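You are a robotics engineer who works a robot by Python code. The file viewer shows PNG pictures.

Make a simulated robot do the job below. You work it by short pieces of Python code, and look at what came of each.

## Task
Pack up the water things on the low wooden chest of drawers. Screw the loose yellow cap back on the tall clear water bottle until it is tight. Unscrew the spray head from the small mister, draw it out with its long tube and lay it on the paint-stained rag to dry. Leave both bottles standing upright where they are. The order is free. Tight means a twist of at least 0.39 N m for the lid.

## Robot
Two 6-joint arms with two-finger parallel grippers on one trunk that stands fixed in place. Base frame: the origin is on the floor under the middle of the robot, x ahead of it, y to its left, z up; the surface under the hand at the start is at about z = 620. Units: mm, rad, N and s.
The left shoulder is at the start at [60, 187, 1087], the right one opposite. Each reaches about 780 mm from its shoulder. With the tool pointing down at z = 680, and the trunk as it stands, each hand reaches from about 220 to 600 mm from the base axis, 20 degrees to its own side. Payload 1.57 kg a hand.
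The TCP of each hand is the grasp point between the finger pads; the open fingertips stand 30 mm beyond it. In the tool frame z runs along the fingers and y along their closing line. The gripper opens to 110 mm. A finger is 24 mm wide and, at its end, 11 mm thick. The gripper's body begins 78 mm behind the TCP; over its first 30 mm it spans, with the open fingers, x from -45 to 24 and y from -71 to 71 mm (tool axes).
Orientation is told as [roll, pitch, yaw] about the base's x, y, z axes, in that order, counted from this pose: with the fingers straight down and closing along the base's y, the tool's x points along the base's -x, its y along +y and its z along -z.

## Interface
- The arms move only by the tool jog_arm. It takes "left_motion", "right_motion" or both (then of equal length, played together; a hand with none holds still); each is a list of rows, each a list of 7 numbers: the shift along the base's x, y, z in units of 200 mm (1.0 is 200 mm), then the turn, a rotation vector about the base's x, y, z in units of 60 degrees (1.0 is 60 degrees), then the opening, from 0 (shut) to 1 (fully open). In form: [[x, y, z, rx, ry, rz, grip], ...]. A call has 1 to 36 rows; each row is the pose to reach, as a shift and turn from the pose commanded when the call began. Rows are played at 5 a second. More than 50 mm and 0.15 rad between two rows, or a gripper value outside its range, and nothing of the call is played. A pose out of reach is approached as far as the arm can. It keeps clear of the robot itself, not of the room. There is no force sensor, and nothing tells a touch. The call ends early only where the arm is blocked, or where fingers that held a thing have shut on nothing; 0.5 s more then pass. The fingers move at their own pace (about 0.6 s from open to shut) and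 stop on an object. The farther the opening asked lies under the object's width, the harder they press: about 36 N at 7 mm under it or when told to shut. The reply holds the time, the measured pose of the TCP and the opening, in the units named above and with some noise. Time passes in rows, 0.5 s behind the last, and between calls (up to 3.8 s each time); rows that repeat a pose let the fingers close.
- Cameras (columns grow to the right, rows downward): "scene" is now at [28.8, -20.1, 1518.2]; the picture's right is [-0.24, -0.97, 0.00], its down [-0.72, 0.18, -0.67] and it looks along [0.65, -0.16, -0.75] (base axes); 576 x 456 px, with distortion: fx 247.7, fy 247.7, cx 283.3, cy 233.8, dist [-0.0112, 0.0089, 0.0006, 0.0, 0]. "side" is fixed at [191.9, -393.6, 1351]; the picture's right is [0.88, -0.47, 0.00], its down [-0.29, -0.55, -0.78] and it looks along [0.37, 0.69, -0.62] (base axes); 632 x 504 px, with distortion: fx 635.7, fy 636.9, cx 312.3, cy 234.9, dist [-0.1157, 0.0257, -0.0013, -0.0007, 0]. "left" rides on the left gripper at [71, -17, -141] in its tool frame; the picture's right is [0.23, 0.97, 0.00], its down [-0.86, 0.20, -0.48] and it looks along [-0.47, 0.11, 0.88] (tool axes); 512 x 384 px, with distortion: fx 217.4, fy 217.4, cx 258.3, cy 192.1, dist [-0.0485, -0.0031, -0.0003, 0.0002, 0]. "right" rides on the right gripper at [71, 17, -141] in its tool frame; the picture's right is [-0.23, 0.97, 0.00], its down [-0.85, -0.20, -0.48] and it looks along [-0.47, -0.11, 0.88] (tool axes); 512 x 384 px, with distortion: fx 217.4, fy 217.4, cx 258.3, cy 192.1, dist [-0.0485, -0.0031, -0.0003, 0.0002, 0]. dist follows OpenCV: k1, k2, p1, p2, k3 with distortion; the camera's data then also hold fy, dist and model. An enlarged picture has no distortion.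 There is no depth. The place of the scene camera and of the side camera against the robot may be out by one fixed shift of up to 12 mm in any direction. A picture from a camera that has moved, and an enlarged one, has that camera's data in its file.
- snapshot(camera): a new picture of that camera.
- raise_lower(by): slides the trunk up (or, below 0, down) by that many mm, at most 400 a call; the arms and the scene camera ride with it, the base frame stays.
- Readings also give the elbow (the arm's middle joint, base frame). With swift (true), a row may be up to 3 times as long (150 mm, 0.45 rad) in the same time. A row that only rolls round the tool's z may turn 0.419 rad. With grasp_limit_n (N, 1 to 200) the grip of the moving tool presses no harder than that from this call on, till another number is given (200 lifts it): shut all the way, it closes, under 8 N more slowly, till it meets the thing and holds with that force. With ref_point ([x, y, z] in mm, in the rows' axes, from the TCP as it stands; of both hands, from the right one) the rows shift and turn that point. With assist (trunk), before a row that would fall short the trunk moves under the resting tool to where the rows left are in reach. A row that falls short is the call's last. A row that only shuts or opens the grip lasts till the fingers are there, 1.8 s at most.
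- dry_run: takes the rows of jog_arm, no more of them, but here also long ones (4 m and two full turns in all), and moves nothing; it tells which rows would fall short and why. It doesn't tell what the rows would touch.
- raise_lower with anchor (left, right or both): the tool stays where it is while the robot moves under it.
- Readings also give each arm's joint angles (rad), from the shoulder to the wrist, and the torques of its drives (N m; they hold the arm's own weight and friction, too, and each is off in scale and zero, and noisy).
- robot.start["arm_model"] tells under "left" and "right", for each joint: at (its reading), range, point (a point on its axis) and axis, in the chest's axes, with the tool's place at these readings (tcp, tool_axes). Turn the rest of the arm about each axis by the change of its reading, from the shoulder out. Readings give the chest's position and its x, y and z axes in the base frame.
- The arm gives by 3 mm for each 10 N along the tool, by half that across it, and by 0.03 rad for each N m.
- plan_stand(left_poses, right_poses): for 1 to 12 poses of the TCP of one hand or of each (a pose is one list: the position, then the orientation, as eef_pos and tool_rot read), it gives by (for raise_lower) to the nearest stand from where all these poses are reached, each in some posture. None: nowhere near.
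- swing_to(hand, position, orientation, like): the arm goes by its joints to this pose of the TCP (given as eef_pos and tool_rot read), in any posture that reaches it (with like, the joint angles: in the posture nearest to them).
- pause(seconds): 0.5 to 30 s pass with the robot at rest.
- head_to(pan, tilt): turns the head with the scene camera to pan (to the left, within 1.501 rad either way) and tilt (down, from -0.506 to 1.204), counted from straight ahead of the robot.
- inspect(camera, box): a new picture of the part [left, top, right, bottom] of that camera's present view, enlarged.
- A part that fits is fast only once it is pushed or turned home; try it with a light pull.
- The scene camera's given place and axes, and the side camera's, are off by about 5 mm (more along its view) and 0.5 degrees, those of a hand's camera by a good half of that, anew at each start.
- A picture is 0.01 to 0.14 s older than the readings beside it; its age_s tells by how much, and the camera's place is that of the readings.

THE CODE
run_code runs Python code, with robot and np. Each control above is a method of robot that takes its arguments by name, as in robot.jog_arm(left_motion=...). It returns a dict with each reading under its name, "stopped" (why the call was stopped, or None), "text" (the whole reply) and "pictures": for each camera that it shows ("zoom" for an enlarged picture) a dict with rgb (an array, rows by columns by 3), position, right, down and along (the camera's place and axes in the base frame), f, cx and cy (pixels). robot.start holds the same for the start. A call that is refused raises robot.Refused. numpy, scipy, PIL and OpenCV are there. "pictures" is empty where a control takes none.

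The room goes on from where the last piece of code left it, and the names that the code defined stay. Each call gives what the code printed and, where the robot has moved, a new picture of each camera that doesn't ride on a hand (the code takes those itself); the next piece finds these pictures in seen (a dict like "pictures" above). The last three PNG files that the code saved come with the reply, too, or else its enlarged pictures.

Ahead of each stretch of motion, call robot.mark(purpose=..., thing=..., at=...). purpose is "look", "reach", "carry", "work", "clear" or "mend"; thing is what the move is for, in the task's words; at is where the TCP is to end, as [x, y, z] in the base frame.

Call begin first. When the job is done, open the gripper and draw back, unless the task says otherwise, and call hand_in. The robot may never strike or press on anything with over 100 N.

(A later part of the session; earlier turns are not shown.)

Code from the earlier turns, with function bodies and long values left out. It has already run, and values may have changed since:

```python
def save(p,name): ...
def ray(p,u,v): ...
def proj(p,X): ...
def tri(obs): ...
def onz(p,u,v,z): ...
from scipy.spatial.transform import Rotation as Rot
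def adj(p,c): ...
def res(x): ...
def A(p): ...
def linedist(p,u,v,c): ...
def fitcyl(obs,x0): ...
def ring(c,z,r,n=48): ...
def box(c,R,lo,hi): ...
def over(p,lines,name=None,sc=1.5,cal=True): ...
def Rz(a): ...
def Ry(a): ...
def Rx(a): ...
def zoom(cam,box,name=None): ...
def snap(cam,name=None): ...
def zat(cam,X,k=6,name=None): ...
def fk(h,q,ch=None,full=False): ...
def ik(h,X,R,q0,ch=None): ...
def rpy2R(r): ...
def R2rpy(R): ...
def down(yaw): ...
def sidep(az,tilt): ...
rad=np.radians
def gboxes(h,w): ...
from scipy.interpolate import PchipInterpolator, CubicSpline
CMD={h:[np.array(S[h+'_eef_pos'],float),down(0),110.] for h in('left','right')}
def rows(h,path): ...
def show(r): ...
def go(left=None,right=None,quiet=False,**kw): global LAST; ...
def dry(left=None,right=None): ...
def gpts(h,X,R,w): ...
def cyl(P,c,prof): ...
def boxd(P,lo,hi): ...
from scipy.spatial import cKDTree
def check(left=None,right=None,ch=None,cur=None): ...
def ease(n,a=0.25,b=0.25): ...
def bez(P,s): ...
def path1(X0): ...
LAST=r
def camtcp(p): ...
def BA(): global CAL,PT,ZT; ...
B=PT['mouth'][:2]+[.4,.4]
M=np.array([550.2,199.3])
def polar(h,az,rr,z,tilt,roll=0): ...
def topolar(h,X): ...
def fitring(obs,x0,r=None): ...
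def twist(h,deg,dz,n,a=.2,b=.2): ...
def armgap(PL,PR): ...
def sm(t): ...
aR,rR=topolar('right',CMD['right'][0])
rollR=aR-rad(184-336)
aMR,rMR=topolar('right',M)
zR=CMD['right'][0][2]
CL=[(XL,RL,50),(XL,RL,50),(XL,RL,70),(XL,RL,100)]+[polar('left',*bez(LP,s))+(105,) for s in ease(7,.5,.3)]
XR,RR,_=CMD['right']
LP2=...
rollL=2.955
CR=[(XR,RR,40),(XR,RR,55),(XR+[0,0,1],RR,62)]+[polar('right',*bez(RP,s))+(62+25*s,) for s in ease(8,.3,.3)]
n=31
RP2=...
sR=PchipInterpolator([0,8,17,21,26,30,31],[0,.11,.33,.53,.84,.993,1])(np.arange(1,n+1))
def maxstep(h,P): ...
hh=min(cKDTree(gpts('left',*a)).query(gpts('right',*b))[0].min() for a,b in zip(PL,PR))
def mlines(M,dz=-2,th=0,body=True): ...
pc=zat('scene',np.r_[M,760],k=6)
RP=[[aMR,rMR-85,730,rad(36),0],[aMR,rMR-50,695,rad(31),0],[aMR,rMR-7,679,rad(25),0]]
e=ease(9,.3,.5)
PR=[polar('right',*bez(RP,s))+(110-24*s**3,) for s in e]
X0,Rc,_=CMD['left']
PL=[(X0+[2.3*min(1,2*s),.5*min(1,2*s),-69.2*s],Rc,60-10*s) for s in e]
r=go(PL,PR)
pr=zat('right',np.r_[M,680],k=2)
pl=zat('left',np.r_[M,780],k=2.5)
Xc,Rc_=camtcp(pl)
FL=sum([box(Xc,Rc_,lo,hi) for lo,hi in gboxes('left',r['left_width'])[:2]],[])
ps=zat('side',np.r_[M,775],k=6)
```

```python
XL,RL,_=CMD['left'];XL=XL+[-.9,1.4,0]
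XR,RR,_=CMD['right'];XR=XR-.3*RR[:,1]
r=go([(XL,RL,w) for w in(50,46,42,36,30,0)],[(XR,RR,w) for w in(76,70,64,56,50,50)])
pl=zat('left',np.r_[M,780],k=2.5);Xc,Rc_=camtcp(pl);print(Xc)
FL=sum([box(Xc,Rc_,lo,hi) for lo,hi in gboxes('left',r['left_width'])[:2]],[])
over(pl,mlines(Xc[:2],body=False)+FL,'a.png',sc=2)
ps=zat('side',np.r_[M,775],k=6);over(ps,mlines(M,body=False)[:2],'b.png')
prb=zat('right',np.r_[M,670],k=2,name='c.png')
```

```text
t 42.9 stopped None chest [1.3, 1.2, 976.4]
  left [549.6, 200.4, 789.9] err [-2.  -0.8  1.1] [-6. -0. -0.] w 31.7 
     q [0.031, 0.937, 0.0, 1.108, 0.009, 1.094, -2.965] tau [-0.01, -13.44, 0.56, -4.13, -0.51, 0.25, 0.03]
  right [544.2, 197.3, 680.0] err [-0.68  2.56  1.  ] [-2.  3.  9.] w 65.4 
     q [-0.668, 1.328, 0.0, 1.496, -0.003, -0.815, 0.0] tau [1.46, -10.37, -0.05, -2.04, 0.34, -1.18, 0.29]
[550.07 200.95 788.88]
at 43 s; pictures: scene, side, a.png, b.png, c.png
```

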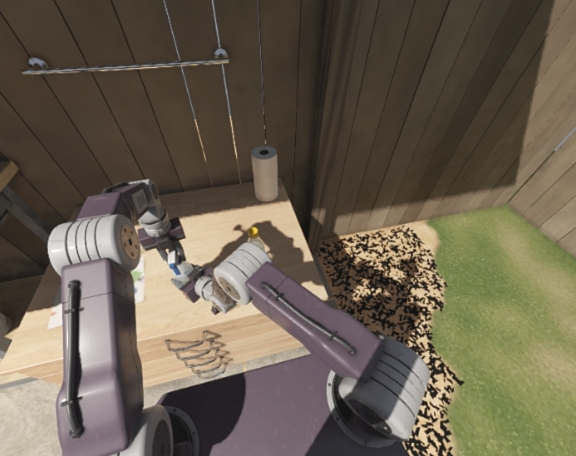

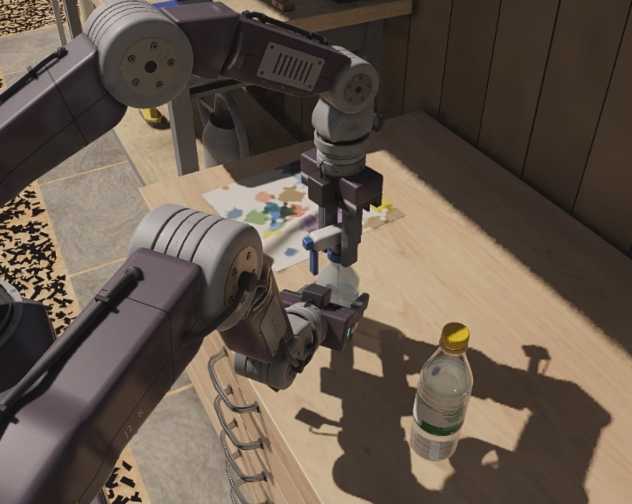

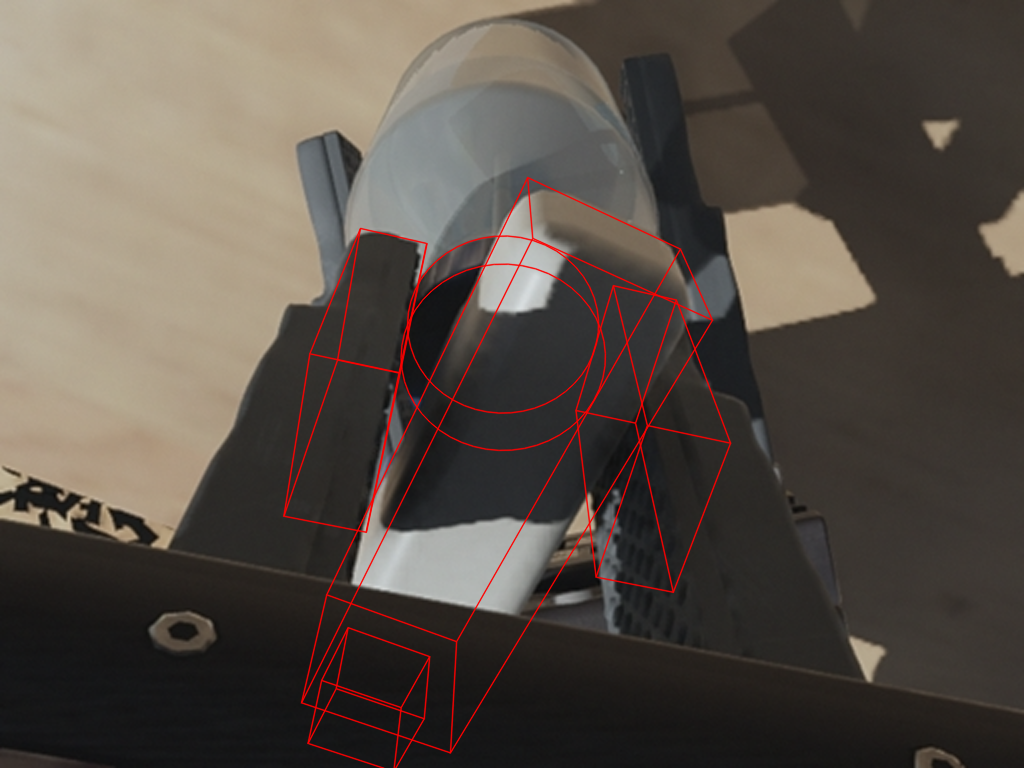

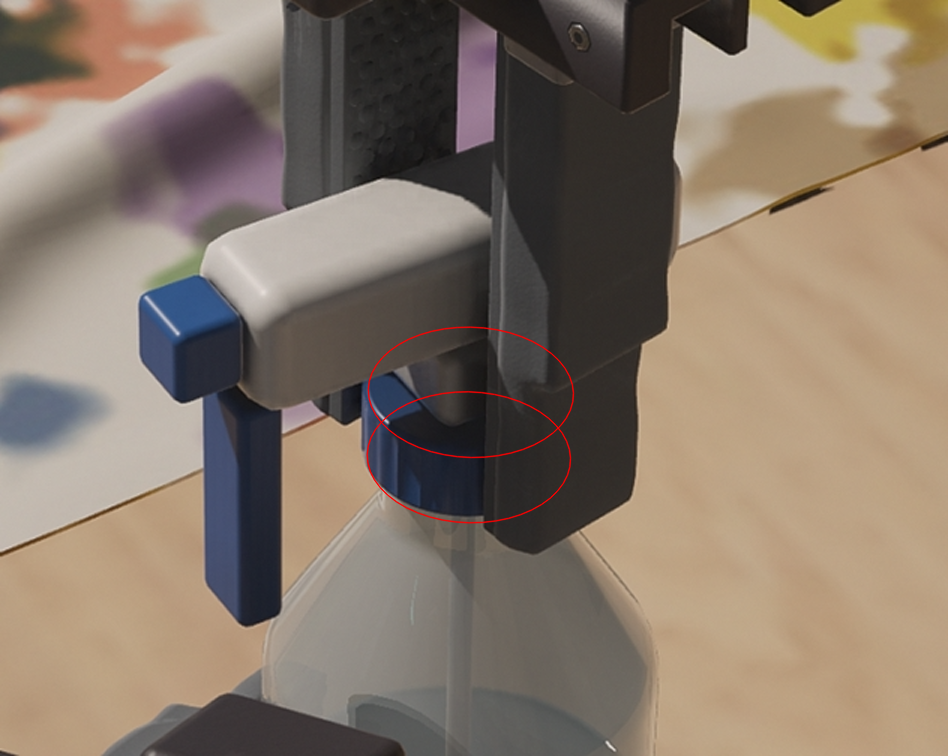

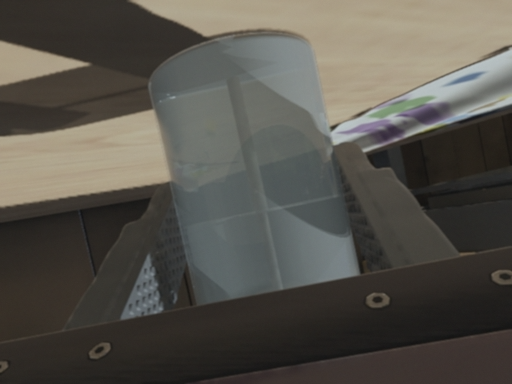

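```python
robot.mark(purpose="work",thing="spray head",at=[float(M[0]),float(M[1]),793.])
X0,Rc,w=CMD['left']
r=go(left=[(X0+np.array([0,-.7,.6])*s,Rz(rad(55)*s)@Rc,0) for s in ease(9,.35,.15)])
pl=zat('left',np.r_[M,780],k=2.5,name='a.png')
ps=zat('side',np.r_[M,775],k=6);over(ps,mlines(M,body=False)[:2],'b.png');
```

```text
t 45.1 stopped None chest [1.3, 1.2, 976.4]
  left [549.1, 200.7, 790.9] err [-2.5  0.2  1.5] [-3. -2.  4.] w 31.7 
     q [0.028, 0.934, 0.0, 1.112, 0.002, 1.093, -1.998] tau [-0.43, -14.02, 0.62, -4.59, 0.12, -0.05, 0.08]
  right [544.0, 197.2, 679.9] err [-0.88  2.46  0.9 ] [2. 3. 0.] w 65.4 
     q [-0.67, 1.328, 0.0, 1.496, 0.002, -0.817, 0.003] tau [-0.42, -10.39, -0.03, -1.94, 0.17, -1.11, -0.01]
at 45 s; pictures: scene, side, a.png, b.png
```

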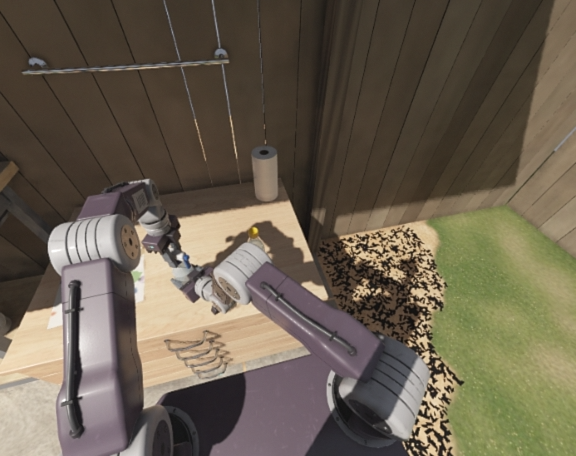

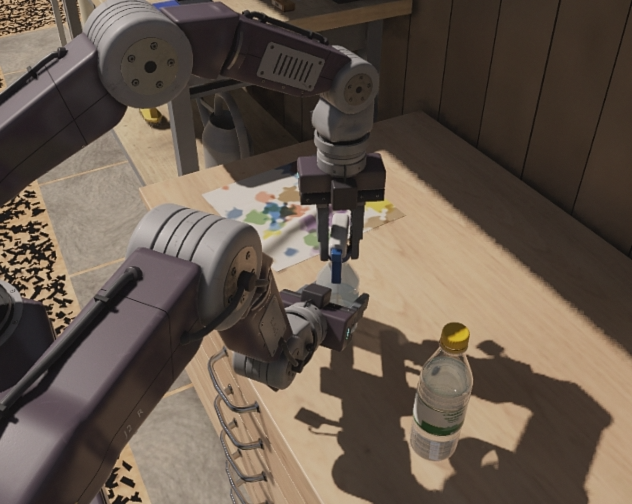

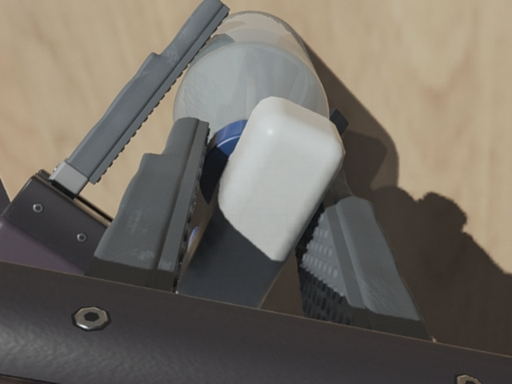

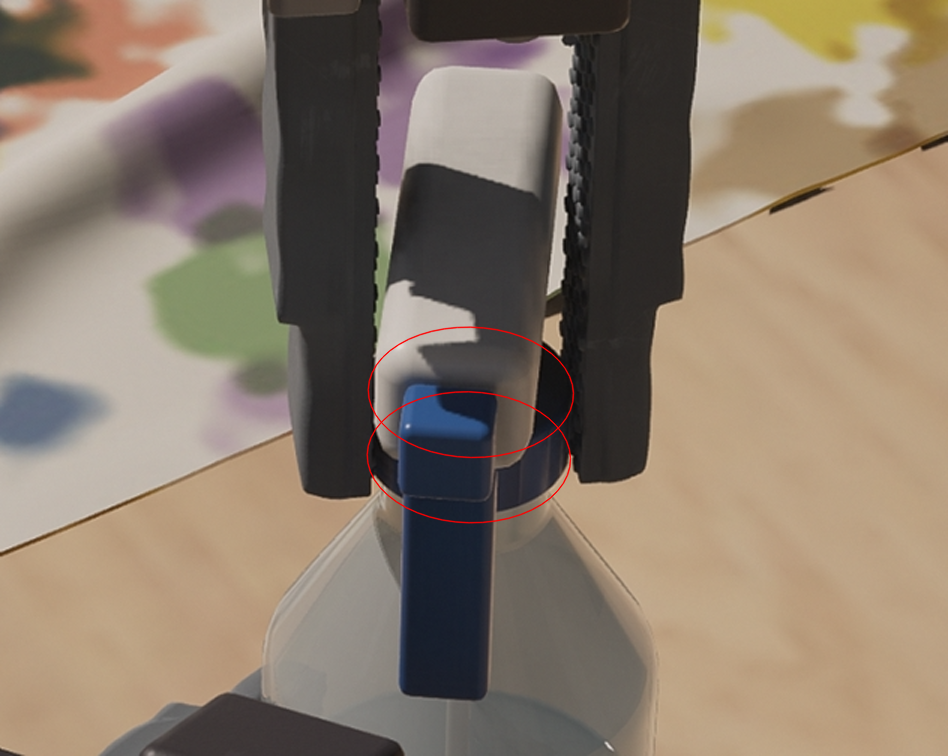

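```python
r=go(left=twist('left',284,3.0,19))
ps=zat('side',np.r_[M,775],k=6);over(ps,mlines(M,body=False)[:2],'b.png')
prb2=zat('right',np.r_[M,670],k=2,name='c.png')
```

```text
t 49.1 stopped None chest [1.4, 1.1, 976.4]
  left [549.4, 200.3, 794.1] err [-2.2 -0.2  1.7] [3. 1. 5.] w 31.7 
     q [0.023, 0.93, 0.0, 1.103, -0.003, 1.107, 2.965] tau [-1.27, -14.03, 0.56, -4.92, 0.01, 0.11, -0.01]
  right [543.8, 197.1, 679.8] err [-1.08  2.36  0.8 ] [ 2.  3. -2.] w 65.4 
     q [-0.672, 1.328, 0.0, 1.497, 0.007, -0.82, 0.0] tau [-0.39, -10.45, -0.07, -2.46, 0.03, -1.09, -0.05]
at 49 s; pictures: scene, side, b.png, c.png
```

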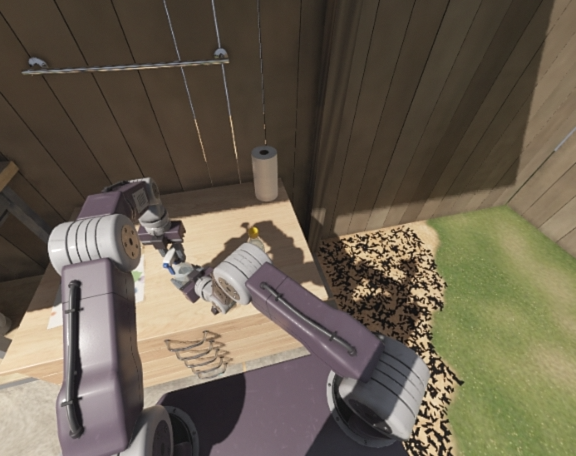

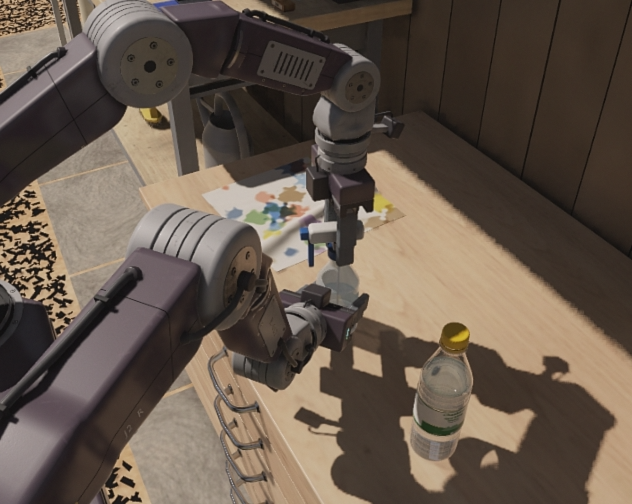

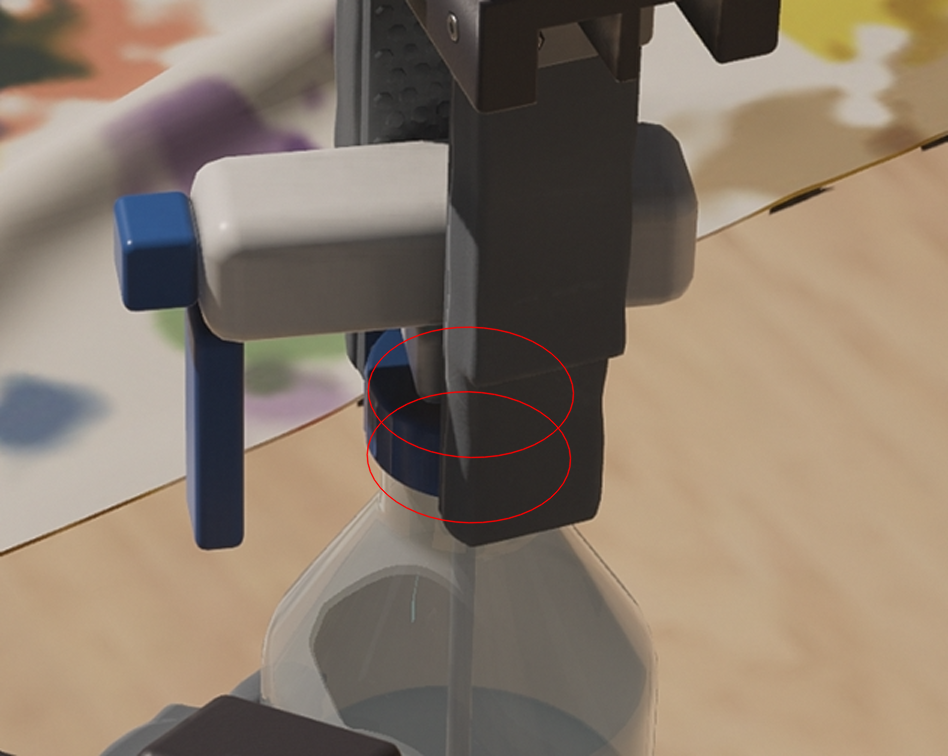

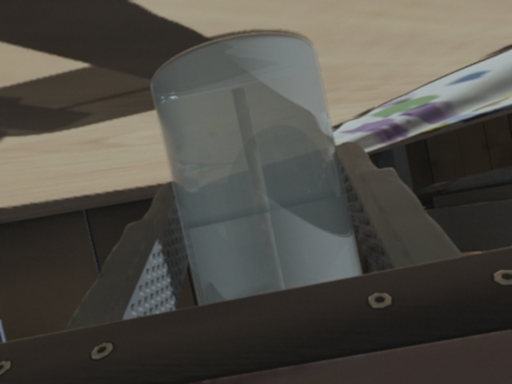

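```python
X0,Rc,w=CMD['left']
r=go(left=[(X0+[0,0,z],Rc,0) for z in(2,4,5)])
ps=zat('side',np.r_[M,775],k=6);over(ps,mlines(M,body=False)[:2],'b.png')
prb3=zat('right',np.r_[M,670],k=2,name='c.png')
```

```text
t 50.1 stopped None chest [1.4, 1.1, 976.4]
  left [550.2, 201.0, 799.0] err [-1.4  0.5  1.6] [2. 2. 0.] w 31.7 
     q [0.024, 0.925, 0.0, 1.096, -0.003, 1.121, 2.96] tau [-0.88, -14.29, 0.44, -4.57, -0.06, 0.09, 0.01]
  right [543.8, 197.1, 679.8] err [-1.08  2.36  0.8 ] [ 1.  3. -1.] w 65.4 
     q [-0.672, 1.328, 0.0, 1.497, 0.007, -0.82, 0.0] tau [-0.23, -10.56, -0.08, -2.36, -0.07, -1.17, 0.08]
at 50 s; pictures: scene, side, b.png, c.png
```

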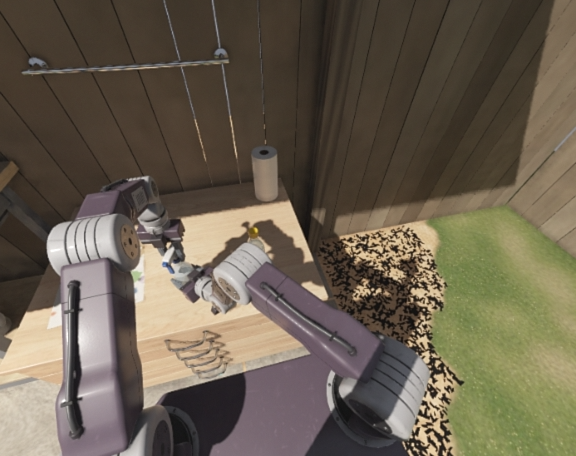

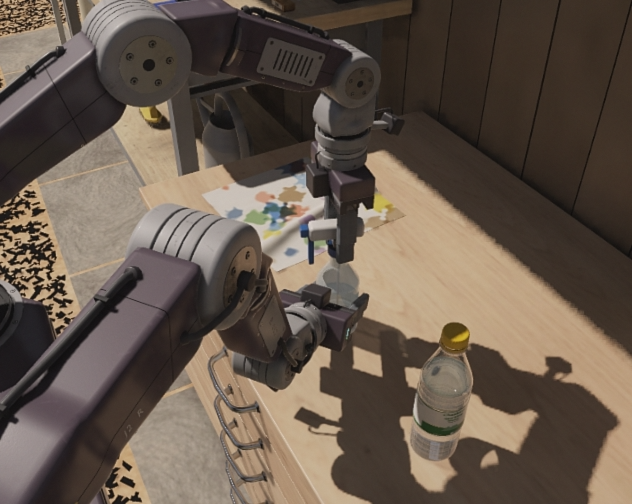

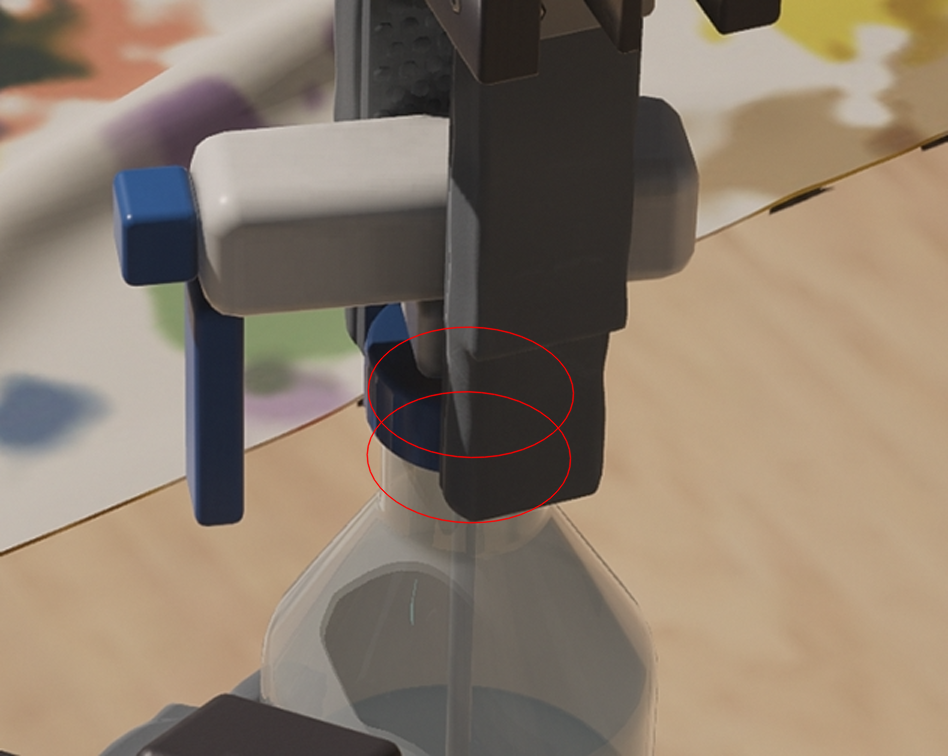

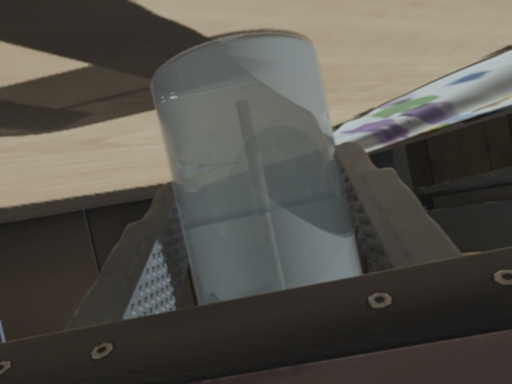

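```python
from scipy.spatial.transform import Slerp
M=np.array([549.9,200.2]);TH=rad(339)
ps=zat('side',np.r_[M,785],k=6);over(ps,mlines(M,dz=7,th=TH,body=False),'a.png')
pc=zat('scene',np.r_[M,785],k=8);over(pc,mlines(M,dz=7,th=TH,body=False),'b.png')
# tube tip height when tight
print('tube tip',linedist(prb,234,79,M),linedist(prb3,242,100,M))
def headpts():
    P=[]
    for lo,hi in [([-43,-11.5,790],[32,11.5,815]),([-55,-7,796],[-43,7,810]),([-43,-6,744],[-34,6,790]),([-16,-16,760],[16,16,774]),([-2,-2,630],[2,2,760])]:
        g=np.meshgrid(*[np.linspace(a,b,max(2,int(abs(b-a)/4)+1)) for a,b in zip(lo,hi)]);P.append(np.stack([a.ravel() for a in g],1))
    return np.concatenate(P)-[-11.5,0,802.8]
HP=headpts()
def headgap(h,pose,Hc,HR):
    X,R,w=pose;Q=(Hc+HP@HR.T-X)@R
    return min(boxd(Q,np.minimum(lo,hi),np.maximum(lo,hi)) for lo,hi in gboxes(h,w))
BIAS=np.array([1.8,0,-1.2])   # commanded minus measured, left hand
GT=np.array([-2.,0,22])
Hc=np.r_[M,802.8+1.3]+Rz(TH)@[-11.5,0,0]
X0,Rc,_=CMD['left'];Xs=X0+[0,0,-6.0]
def regrip(Xs,Rc,Hc,TH,n=17):
    R1=sidep(TH+rad(91),rad(45));G0=Xs+Rc@GT;G1=Hc+BIAS
    sl=Slerp([0,1],Rot.from_matrix([Rc,R1]));P=[(Xs,Rc,45),(Xs+[0,0,.5],Rc,70)]
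    g=np.r_[ease(6,.4,.5),np.ones(n+2-6)];u=np.r_[0,0,ease(n,.2,.2)]
    for i,(s,t) in enumerate(zip(g,u)):
        R=sl(min(t,1)).as_matrix();P.append((G0+(G1-G0)*s-R@GT,R,min(110,90+20*i)))
    return P
PL=regrip(Xs,Rc,Hc,TH)
check(PL);armgap(PL,[CMD['right']]*len(PL));print([int(headgap('left',p,Hc+BIAS,Rz(TH))) for p in PL]);dry(PL)
Xg,Rg,_=PL[-1]
q=np.array(LAST['left_joint angles']);ch=np.array(LAST['chest position'])
for p in PL: q=ik('left',p[0],p[1],q,ch)[0]
print(q,ik('left',Xg+[0,0,165],Rg,q,ch))
R2=sidep(rad(180),rad(135));print(ik('left',np.array([565,530,638])-R2@GT,R2,[.8,1.3,0,.8,1,.7,1.5],ch))
```

```text
tube tip (np.float64(0.17764685934380428), np.float64(624.2787222479234)) (np.float64(1.086903910062286), np.float64(632.9572559022373))
 0 |l [552. 201. 791.] d6 r0.00 q[-0.    1.11  2.96] e0 m0.04 B164 M5 T139 HH30
 1 |l [552. 201. 792.] d0 r0.00 q[-0.    1.11  2.96] e0 m0.04 B164 M17 T139 HH21
 2 |l [551. 201. 793.] d2 r0.00 q[-0.    1.12  2.96] e0 m0.04 B162 M27 T141 HH16
 3 |l [549. 201. 800.] d7 r0.00 q[-0.    1.12  2.96] e0 m0.05 B153 M37 T147 HH17
 4 |l [547. 202. 810.] d10 r0.02 q[-0.01  1.15  2.95] e0 m0.06 B155 M36 T157 HH25
 5 |l [545. 202. 818.] d9 r0.06 q[-0.04  1.19  2.91] e0 m0.09 B158 M35 T163 HH30
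 6 |l [544. 202. 823.] d5 r0.10 q[-0.08  1.24  2.86] e0 m0.14 B160 M32 T166 HH32
 7 |l [544. 200. 824.] d2 r0.14 q[-0.14  1.29  2.79] e0 m0.21 B160 M28 T164 HH30
 8 |l [544. 199. 824.] d2 r0.14 q[-0.2   1.33  2.71] e0 m0.29 B155 M23 T161 HH28
 9 |l [544. 197. 824.] d2 r0.14 q[-0.27  1.35  2.64] e0 m0.37 B152 M17 T159 HH24
10 |l [544. 196. 823.] d2 r0.14 q[-0.33  1.36  2.56] e0 m0.44 B151 M11 T157 HH22
11 |l [543. 194. 822.] d2 r0.14 q[-0.39  1.36  2.49] e0 m0.51 B131 M4 T156 HH20
12 |l [543. 193. 822.] d2 r0.14 q[-0.46  1.34  2.43] e0 m0.58 B111 M3 T155 HH20
13 |l [542. 192. 821.] d2 r0.14 q[-0.52  1.31  2.37] e0 m0.64 B94 M1 T155 HH20
14 |l [541. 191. 820.] d2 r0.14 q[-0.59  1.28  2.31] e0 m0.69 B81 M1 T156 HH21
15 |l [540. 190. 820.] d2 r0.14 q[-0.66  1.24  2.27] e0 m0.74 B73 M2 T157 HH24
16 |l [538. 189. 819.] d2 r0.14 q[-0.74  1.19  2.23] e0 m0.78 B65 M3 T159 HH28
17 |l [537. 189. 818.] d2 r0.14 q[-0.82  1.14  2.19] e0 m0.81 B55 M4 T161 HH32
18 |l [536. 188. 817.] d1 r0.10 q[-0.88  1.11  2.17] e0 m0.83 B52 M5 T163 HH35
19 |l [535. 188. 817.] d1 r0.06 q[-0.92  1.09  2.16] e0 m0.84 B54 M6 T164 HH38
20 |l [535. 188. 817.] d0 r0.02 q[-0.93  1.08  2.16] e0 m0.84 B55 M6 T165 HH39
axis-axis, axis-hand [(217, 167), (217, 167), (218, 167), (219, 168), (221, 169), (219, 168), (214, 164), (207, 160), (198, 158), (190, 156), (183, 154), (177, 151), (171, 148), (167, 144), (164, 137), (161, 129), (157, 122), (150, 115), (143, 111), (138, 104), (136, 101)]
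[3, 15, 25, 35, 35, 38, 40, 40, 37, 33, 28, 22, 16, 12, 10, 9, 9, 9, 10, 11, 11]
every row is in reach
[-0.37  0.87  0.    1.45 -0.93  1.08  2.16] (array([-0.37,  0.63,  0.  ,  1.21, -0.8 ,  1.4 ,  1.77]), np.float64(0.0), np.float64(0.61))
(array([0.82, 1.36, 0.  , 1.11, 1.46, 0.55, 1.05]), np.float64(0.0), np.float64(1.08))
at 50 s; pictures: scene, side, a.png, b.png
```

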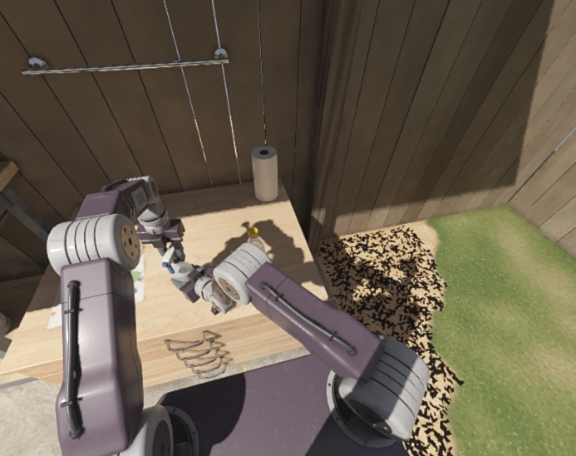

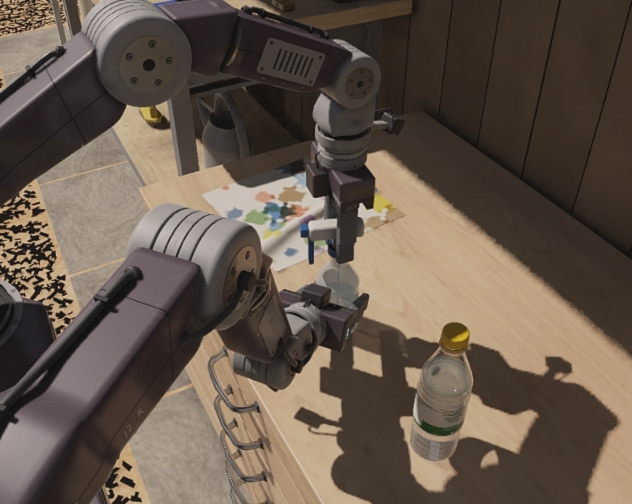

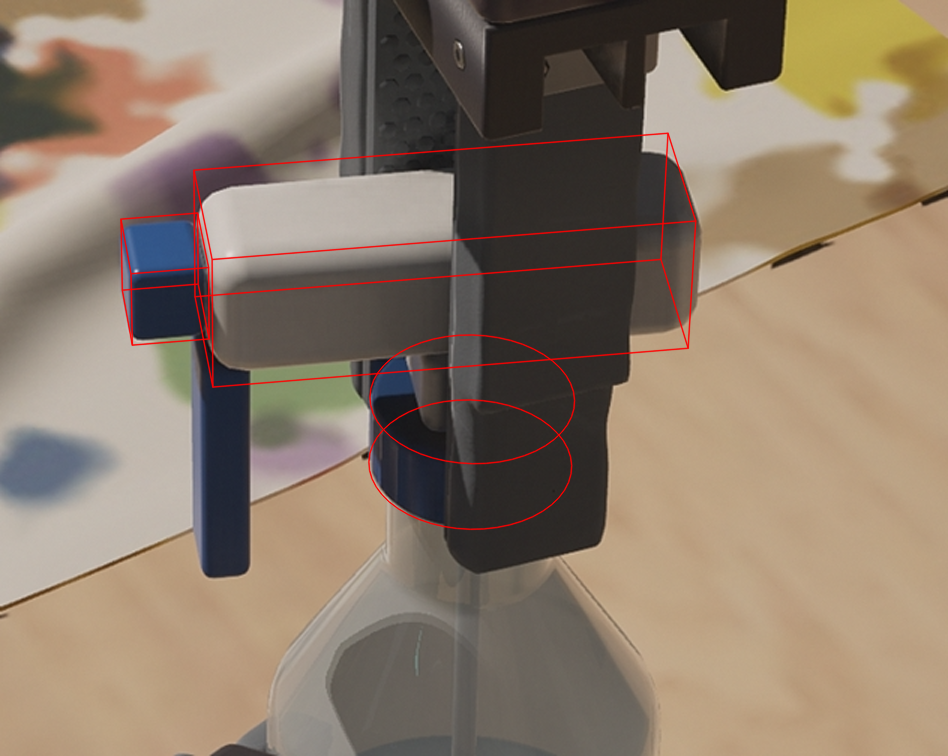

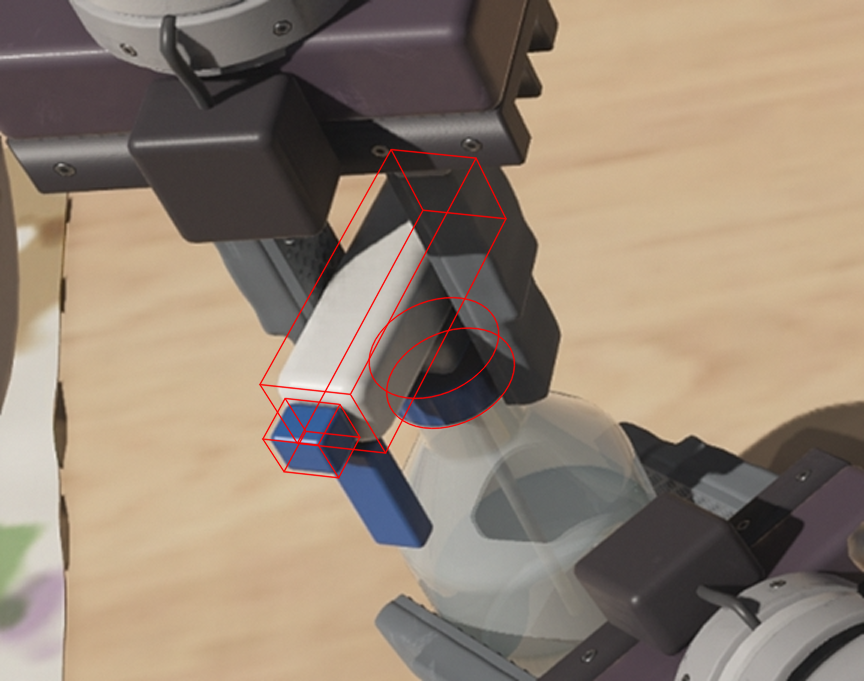

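```python
TILT=rad(50)
Hc=np.r_[M,802.8+1.3]+Rz(TH)@[-11,0,0]
def regrip(Xs,Rc,Hc,TH,n=17):
    R1=sidep(TH+rad(91),TILT);G0=Xs+Rc@GT;G1=Hc+BIAS
    sl=Slerp([0,1],Rot.from_matrix([Rc,R1]));P=[(Xs,Rc,42),(Xs+[0,0,1],Rc,65)]
    g=np.r_[ease(6,.25,.5),np.ones(n+2-6)];u=np.r_[0,0,ease(n,.2,.2)]
    for i,(s,t) in enumerate(zip(g,u)):
        R=sl(min(t,1)).as_matrix();P.append((G0+(G1-G0)*s-R@GT,R,min(110,85+20*i)))
    return P
PL=[(X0+[0,0,z],Rc,0) for z in(-2.5,-5,-6)]+regrip(Xs,Rc,Hc,TH)
armgap(PL,[CMD['right']]*len(PL));print([int(headgap('left',p,Hc+BIAS,Rz(TH))) for p in PL],maxstep('left',PL));dry(PL)
robot.mark(purpose="reach",thing="spray head",at=[float(v) for v in PL[-1][0]])
r=go(left=PL)
pl=zat('left',Hc,k=2.2);Xc,Rc_=camtcp(pl);print(Xc,Xc+Rc_@GT,Hc)
FL=sum([box(Xc,Rc_,lo,hi) for lo,hi in gboxes('left',r['left_width'])[:2]],[])
ml=mlines(M,dz=1.3,th=TH,body=False)
over(pl,ml+FL,'a.png',sc=2)
ps=zat('side',Hc,k=4.5);over(ps,ml+FL,'b.png')
pc=zat('scene',Hc,k=7);over(pc,ml+FL,'c.png');
```

```text
axis-axis, axis-hand [(218, 168), (218, 167), (217, 167), (217, 167), (218, 167), (218, 167), (220, 169), (221, 170), (220, 168), (215, 164), (208, 160), (202, 158), (195, 157), (188, 155), (183, 152), (178, 149), (175, 147), (173, 141), (172, 135), (169, 129), (163, 123), (157, 121), (153, 113), (151, 111)]
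[0, 0, 0, 1, 13, 23, 32, 36, 38, 40, 41, 37, 33, 28, 22, 17, 12, 10, 9, 9, 9, 10, 11, 11] (np.float64(9.038581563001328), 0.1363266832781114)
every row is in reach
t 55.6 stopped None chest [1.3, 0.7, 976.4]
  left [535.3, 189.2, 819.2] err [-0.77 -0.21  0.73] [-3. -2.  5.] w 109.9 
     q [-0.333, 0.824, 0.0, 1.459, -0.843, 1.037, 2.073] tau [-0.85, -12.88, 0.58, -3.79, -0.64, 0.45, -0.04]
  right [543.9, 196.9, 679.8] err [-0.98  2.16  0.8 ] [3. 3. 2.] w 65.4 
     q [-0.672, 1.33, 0.0, 1.496, 0.007, -0.82, 0.0] tau [-0.1, -11.0, -0.06, -2.3, 0.0, -1.11, 0.07]
[534.92 189.51 820.21] [540.26 204.24 804.64] [539.63 204.14 804.1 ]
at 56 s; pictures: scene, side, a.png, b.png, c.png
```

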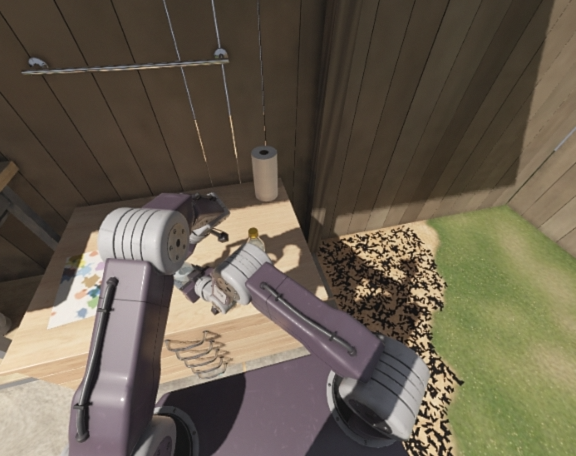

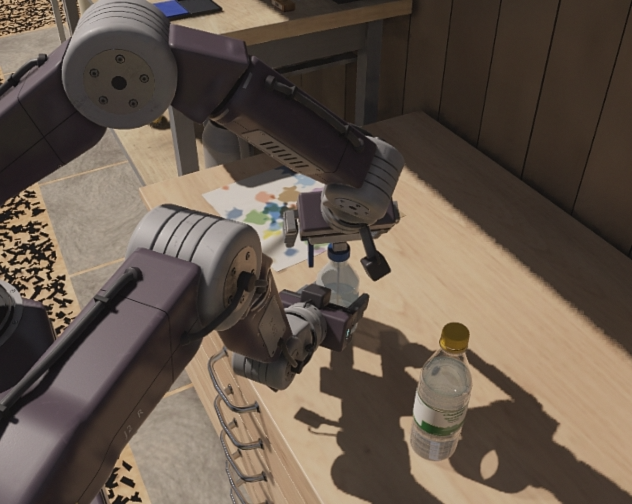

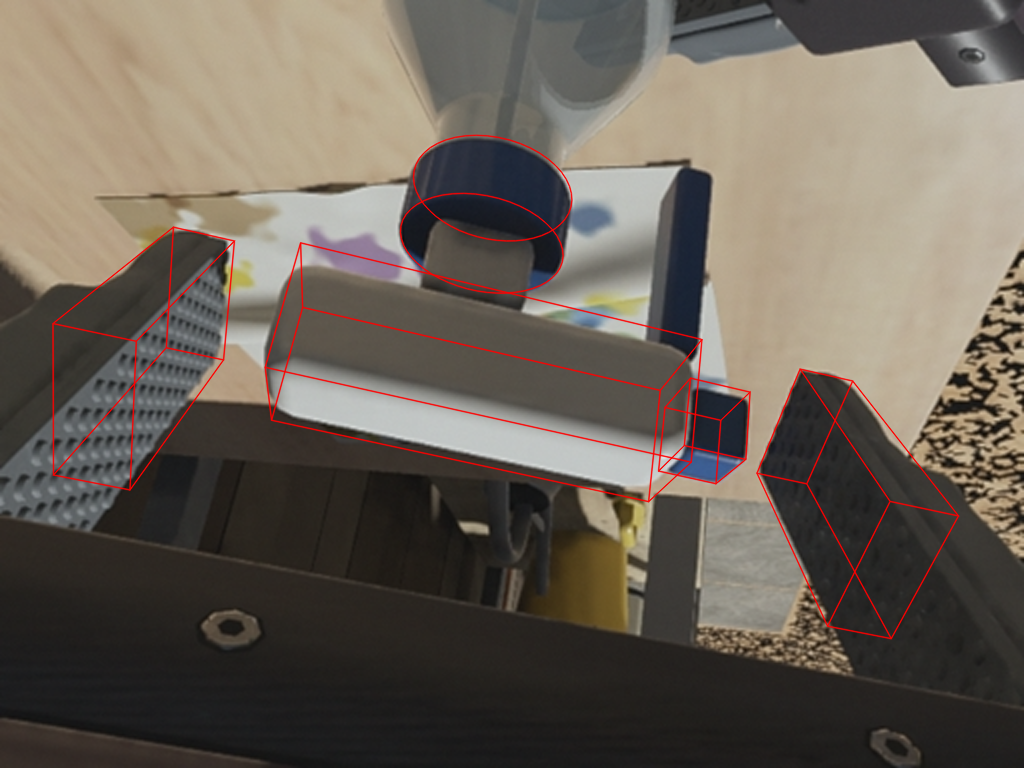

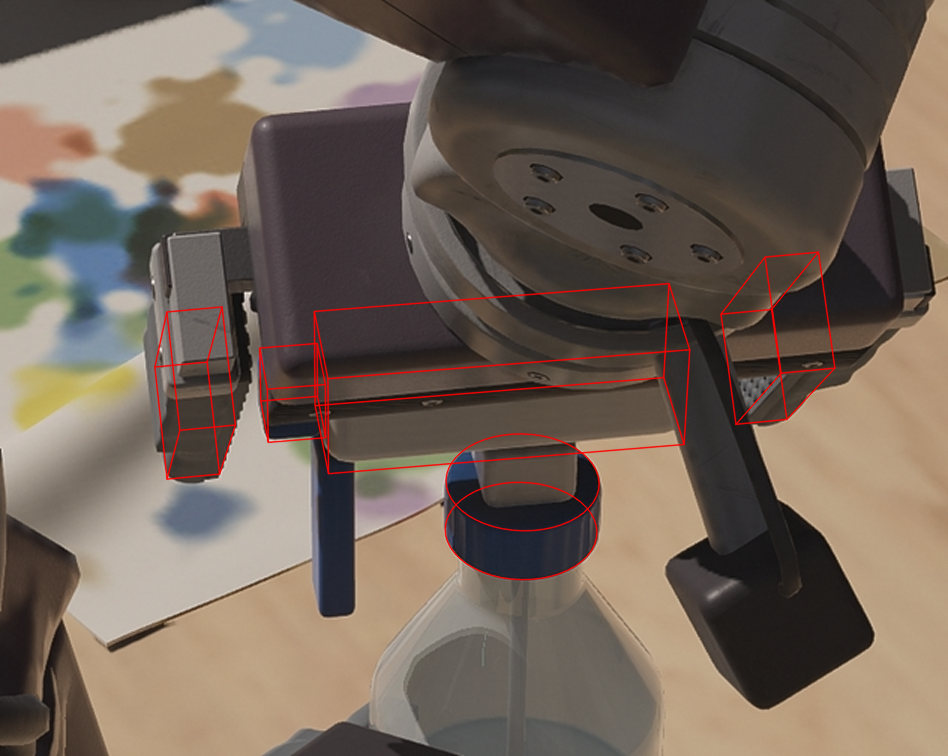

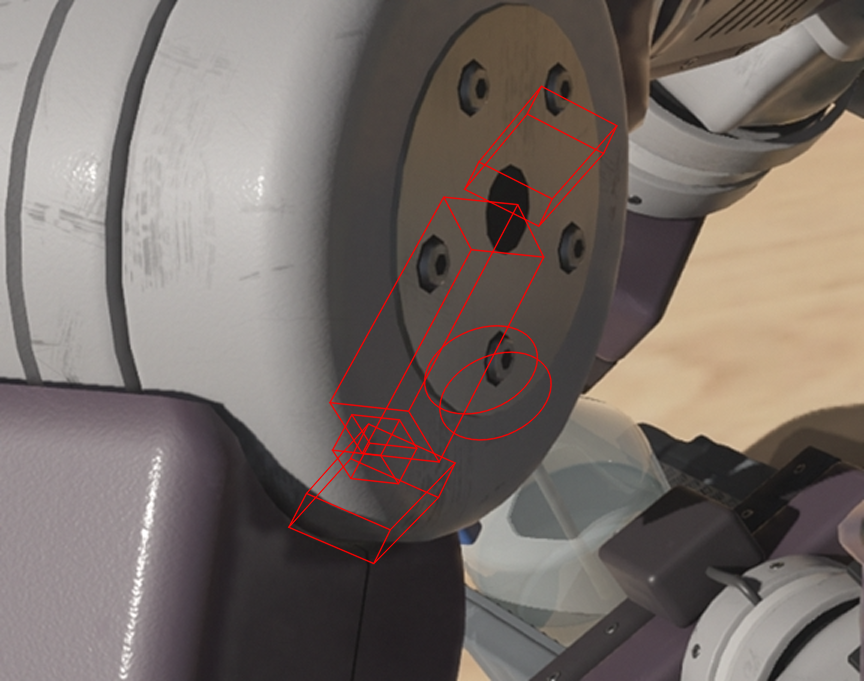

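```python
Xg,Rg,_=CMD['left'];Xg=Xg+[-.4,0,-.3];Ax=np.r_[M,0]+[1,0,0]
def about(X,R,deg,dz): return Ax+Rz(rad(deg))@(X-Ax)+[0,0,dz],Rz(rad(deg))@R
robot.mark(purpose="work",thing="spray head",at=[float(v) for v in Xg+[0,0,165]])
P=[(Xg,Rg,w) for w in(98,90,79)]+[about(Xg,Rg,a,z)+(79,) for a,z in((1.5,.3),(3.5,1.5),(5,4),(6,7))]
r=go(left=P)
pl=zat('left',Hc,k=2.2);Xc,Rc_=camtcp(pl);print(Xc,Xc+Rc_@GT)
ml=mlines(M,dz=8.3,th=TH+rad(7),body=False)
over(pl,ml,'a.png',sc=2)
prb4=zat('right',np.r_[M,670],k=2,name='b.png')
```

```text
t 57.7 stopped None chest [1.3, 0.7, 976.4]
  left [535.7, 187.4, 825.6] err [-1.18 -0.48  0.43] [3. 4. 0.] w 88.9 
     q [-0.337, 0.873, 0.0, 1.332, -0.777, 1.155, 2.068] tau [-1.05, -13.29, 0.42, -4.19, -0.77, 0.37, 0.01]
  right [543.9, 194.7, 680.7] err [-0.98 -0.04  1.7 ] [ 1.  3. -3.] w 65.4 
     q [-0.674, 1.328, 0.0, 1.497, 0.01, -0.82, -0.002] tau [-0.58, -11.18, -0.03, -2.52, -0.23, -1.01, 0.03]
[536.59 187.45 826.14] [540.36 202.69 810.6 ]
at 58 s; pictures: scene, side, a.png, b.png
```

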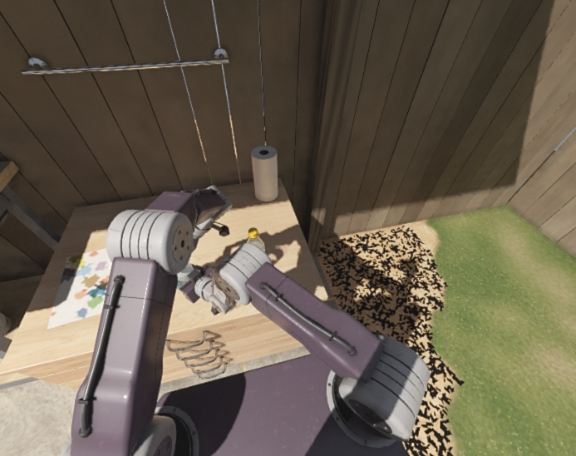

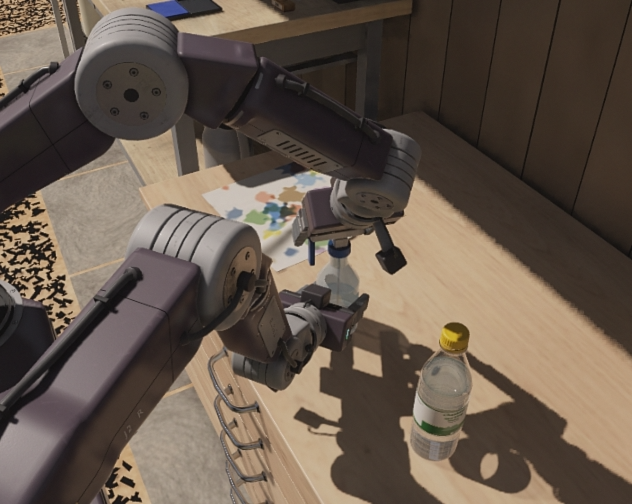

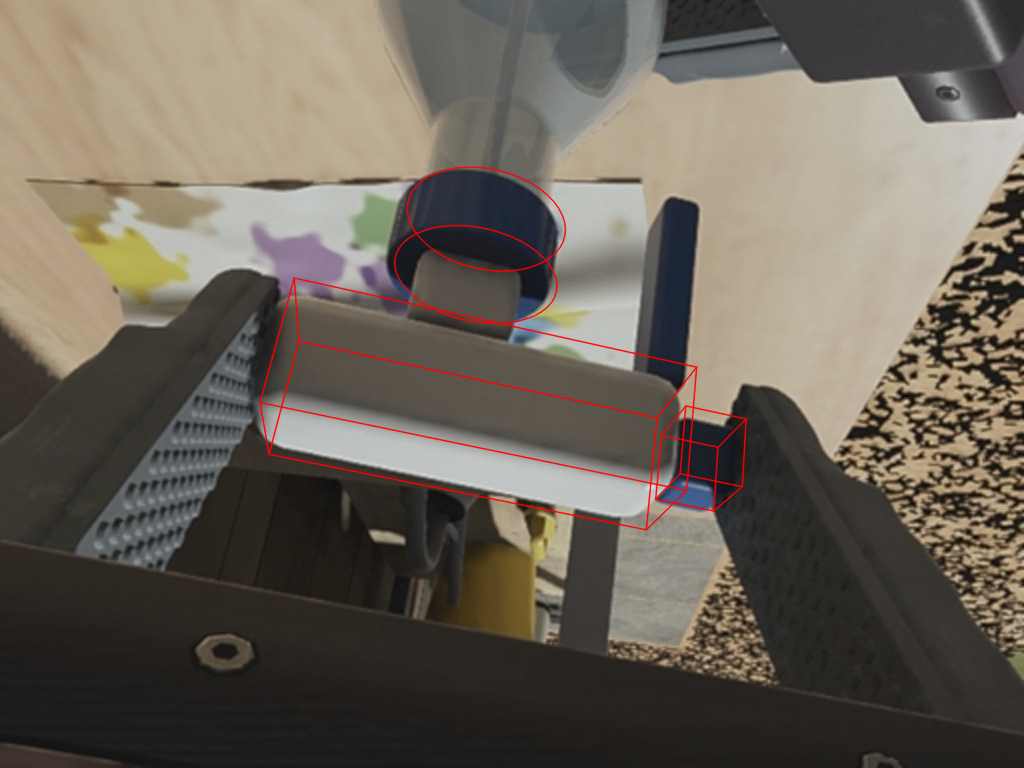

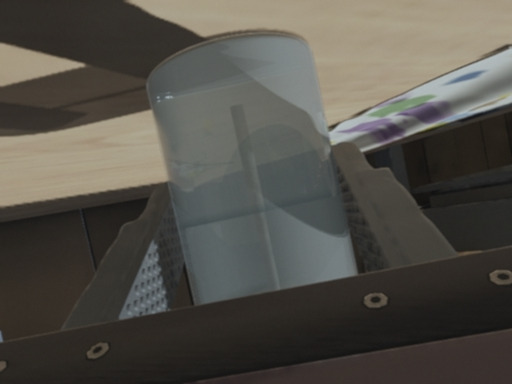

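```python
X0,Rc,w=CMD['left']
P=[(X0+[0,0,162*s],Rc,79) for s in ease(11,.35,.35)]
dry(P)
r=go(left=P)
pl=snap('left');Xc,Rc_=camtcp(pl);print(Xc,Xc+Rc_@GT)
ml=mlines(M,dz=170.3,th=TH+rad(7),body=False)+[np.array([np.r_[M,796],np.r_[M,930]])]
over(pl,ml,'a.png',sc=2)
ps=zat('side',np.r_[M,850],k=2.5);over(ps,[],'b.png')
pc=zat('scene',np.r_[M,850],k=4);over(pc,[],'c.png');
```

```text
every row is in reach
t 60.1 stopped None chest [1.3, 0.8, 976.4]
  left [534.9, 187.0, 987.8] err [-1.98 -0.88  0.63] [ 3.  4. -1.] w 88.9 
     q [-0.337, 0.693, 0.0, 1.011, -0.698, 1.529, 1.723] tau [-1.15, -12.84, 0.41, -4.57, -0.97, 0.17, 0.05]
  right [544.0, 194.9, 680.6] err [-0.88  0.16  1.6 ] [ 2.  1. -1.] w 65.4 
     q [-0.672, 1.33, 0.0, 1.496, 0.009, -0.82, -0.002] tau [-0.28, -10.69, -0.12, -2.48, 0.01, -1.16, 0.01]
[535.34 188.8  989.84] [539.15 204.06 974.32]
at 60 s; pictures: scene, side, a.png, b.png, c.png
```

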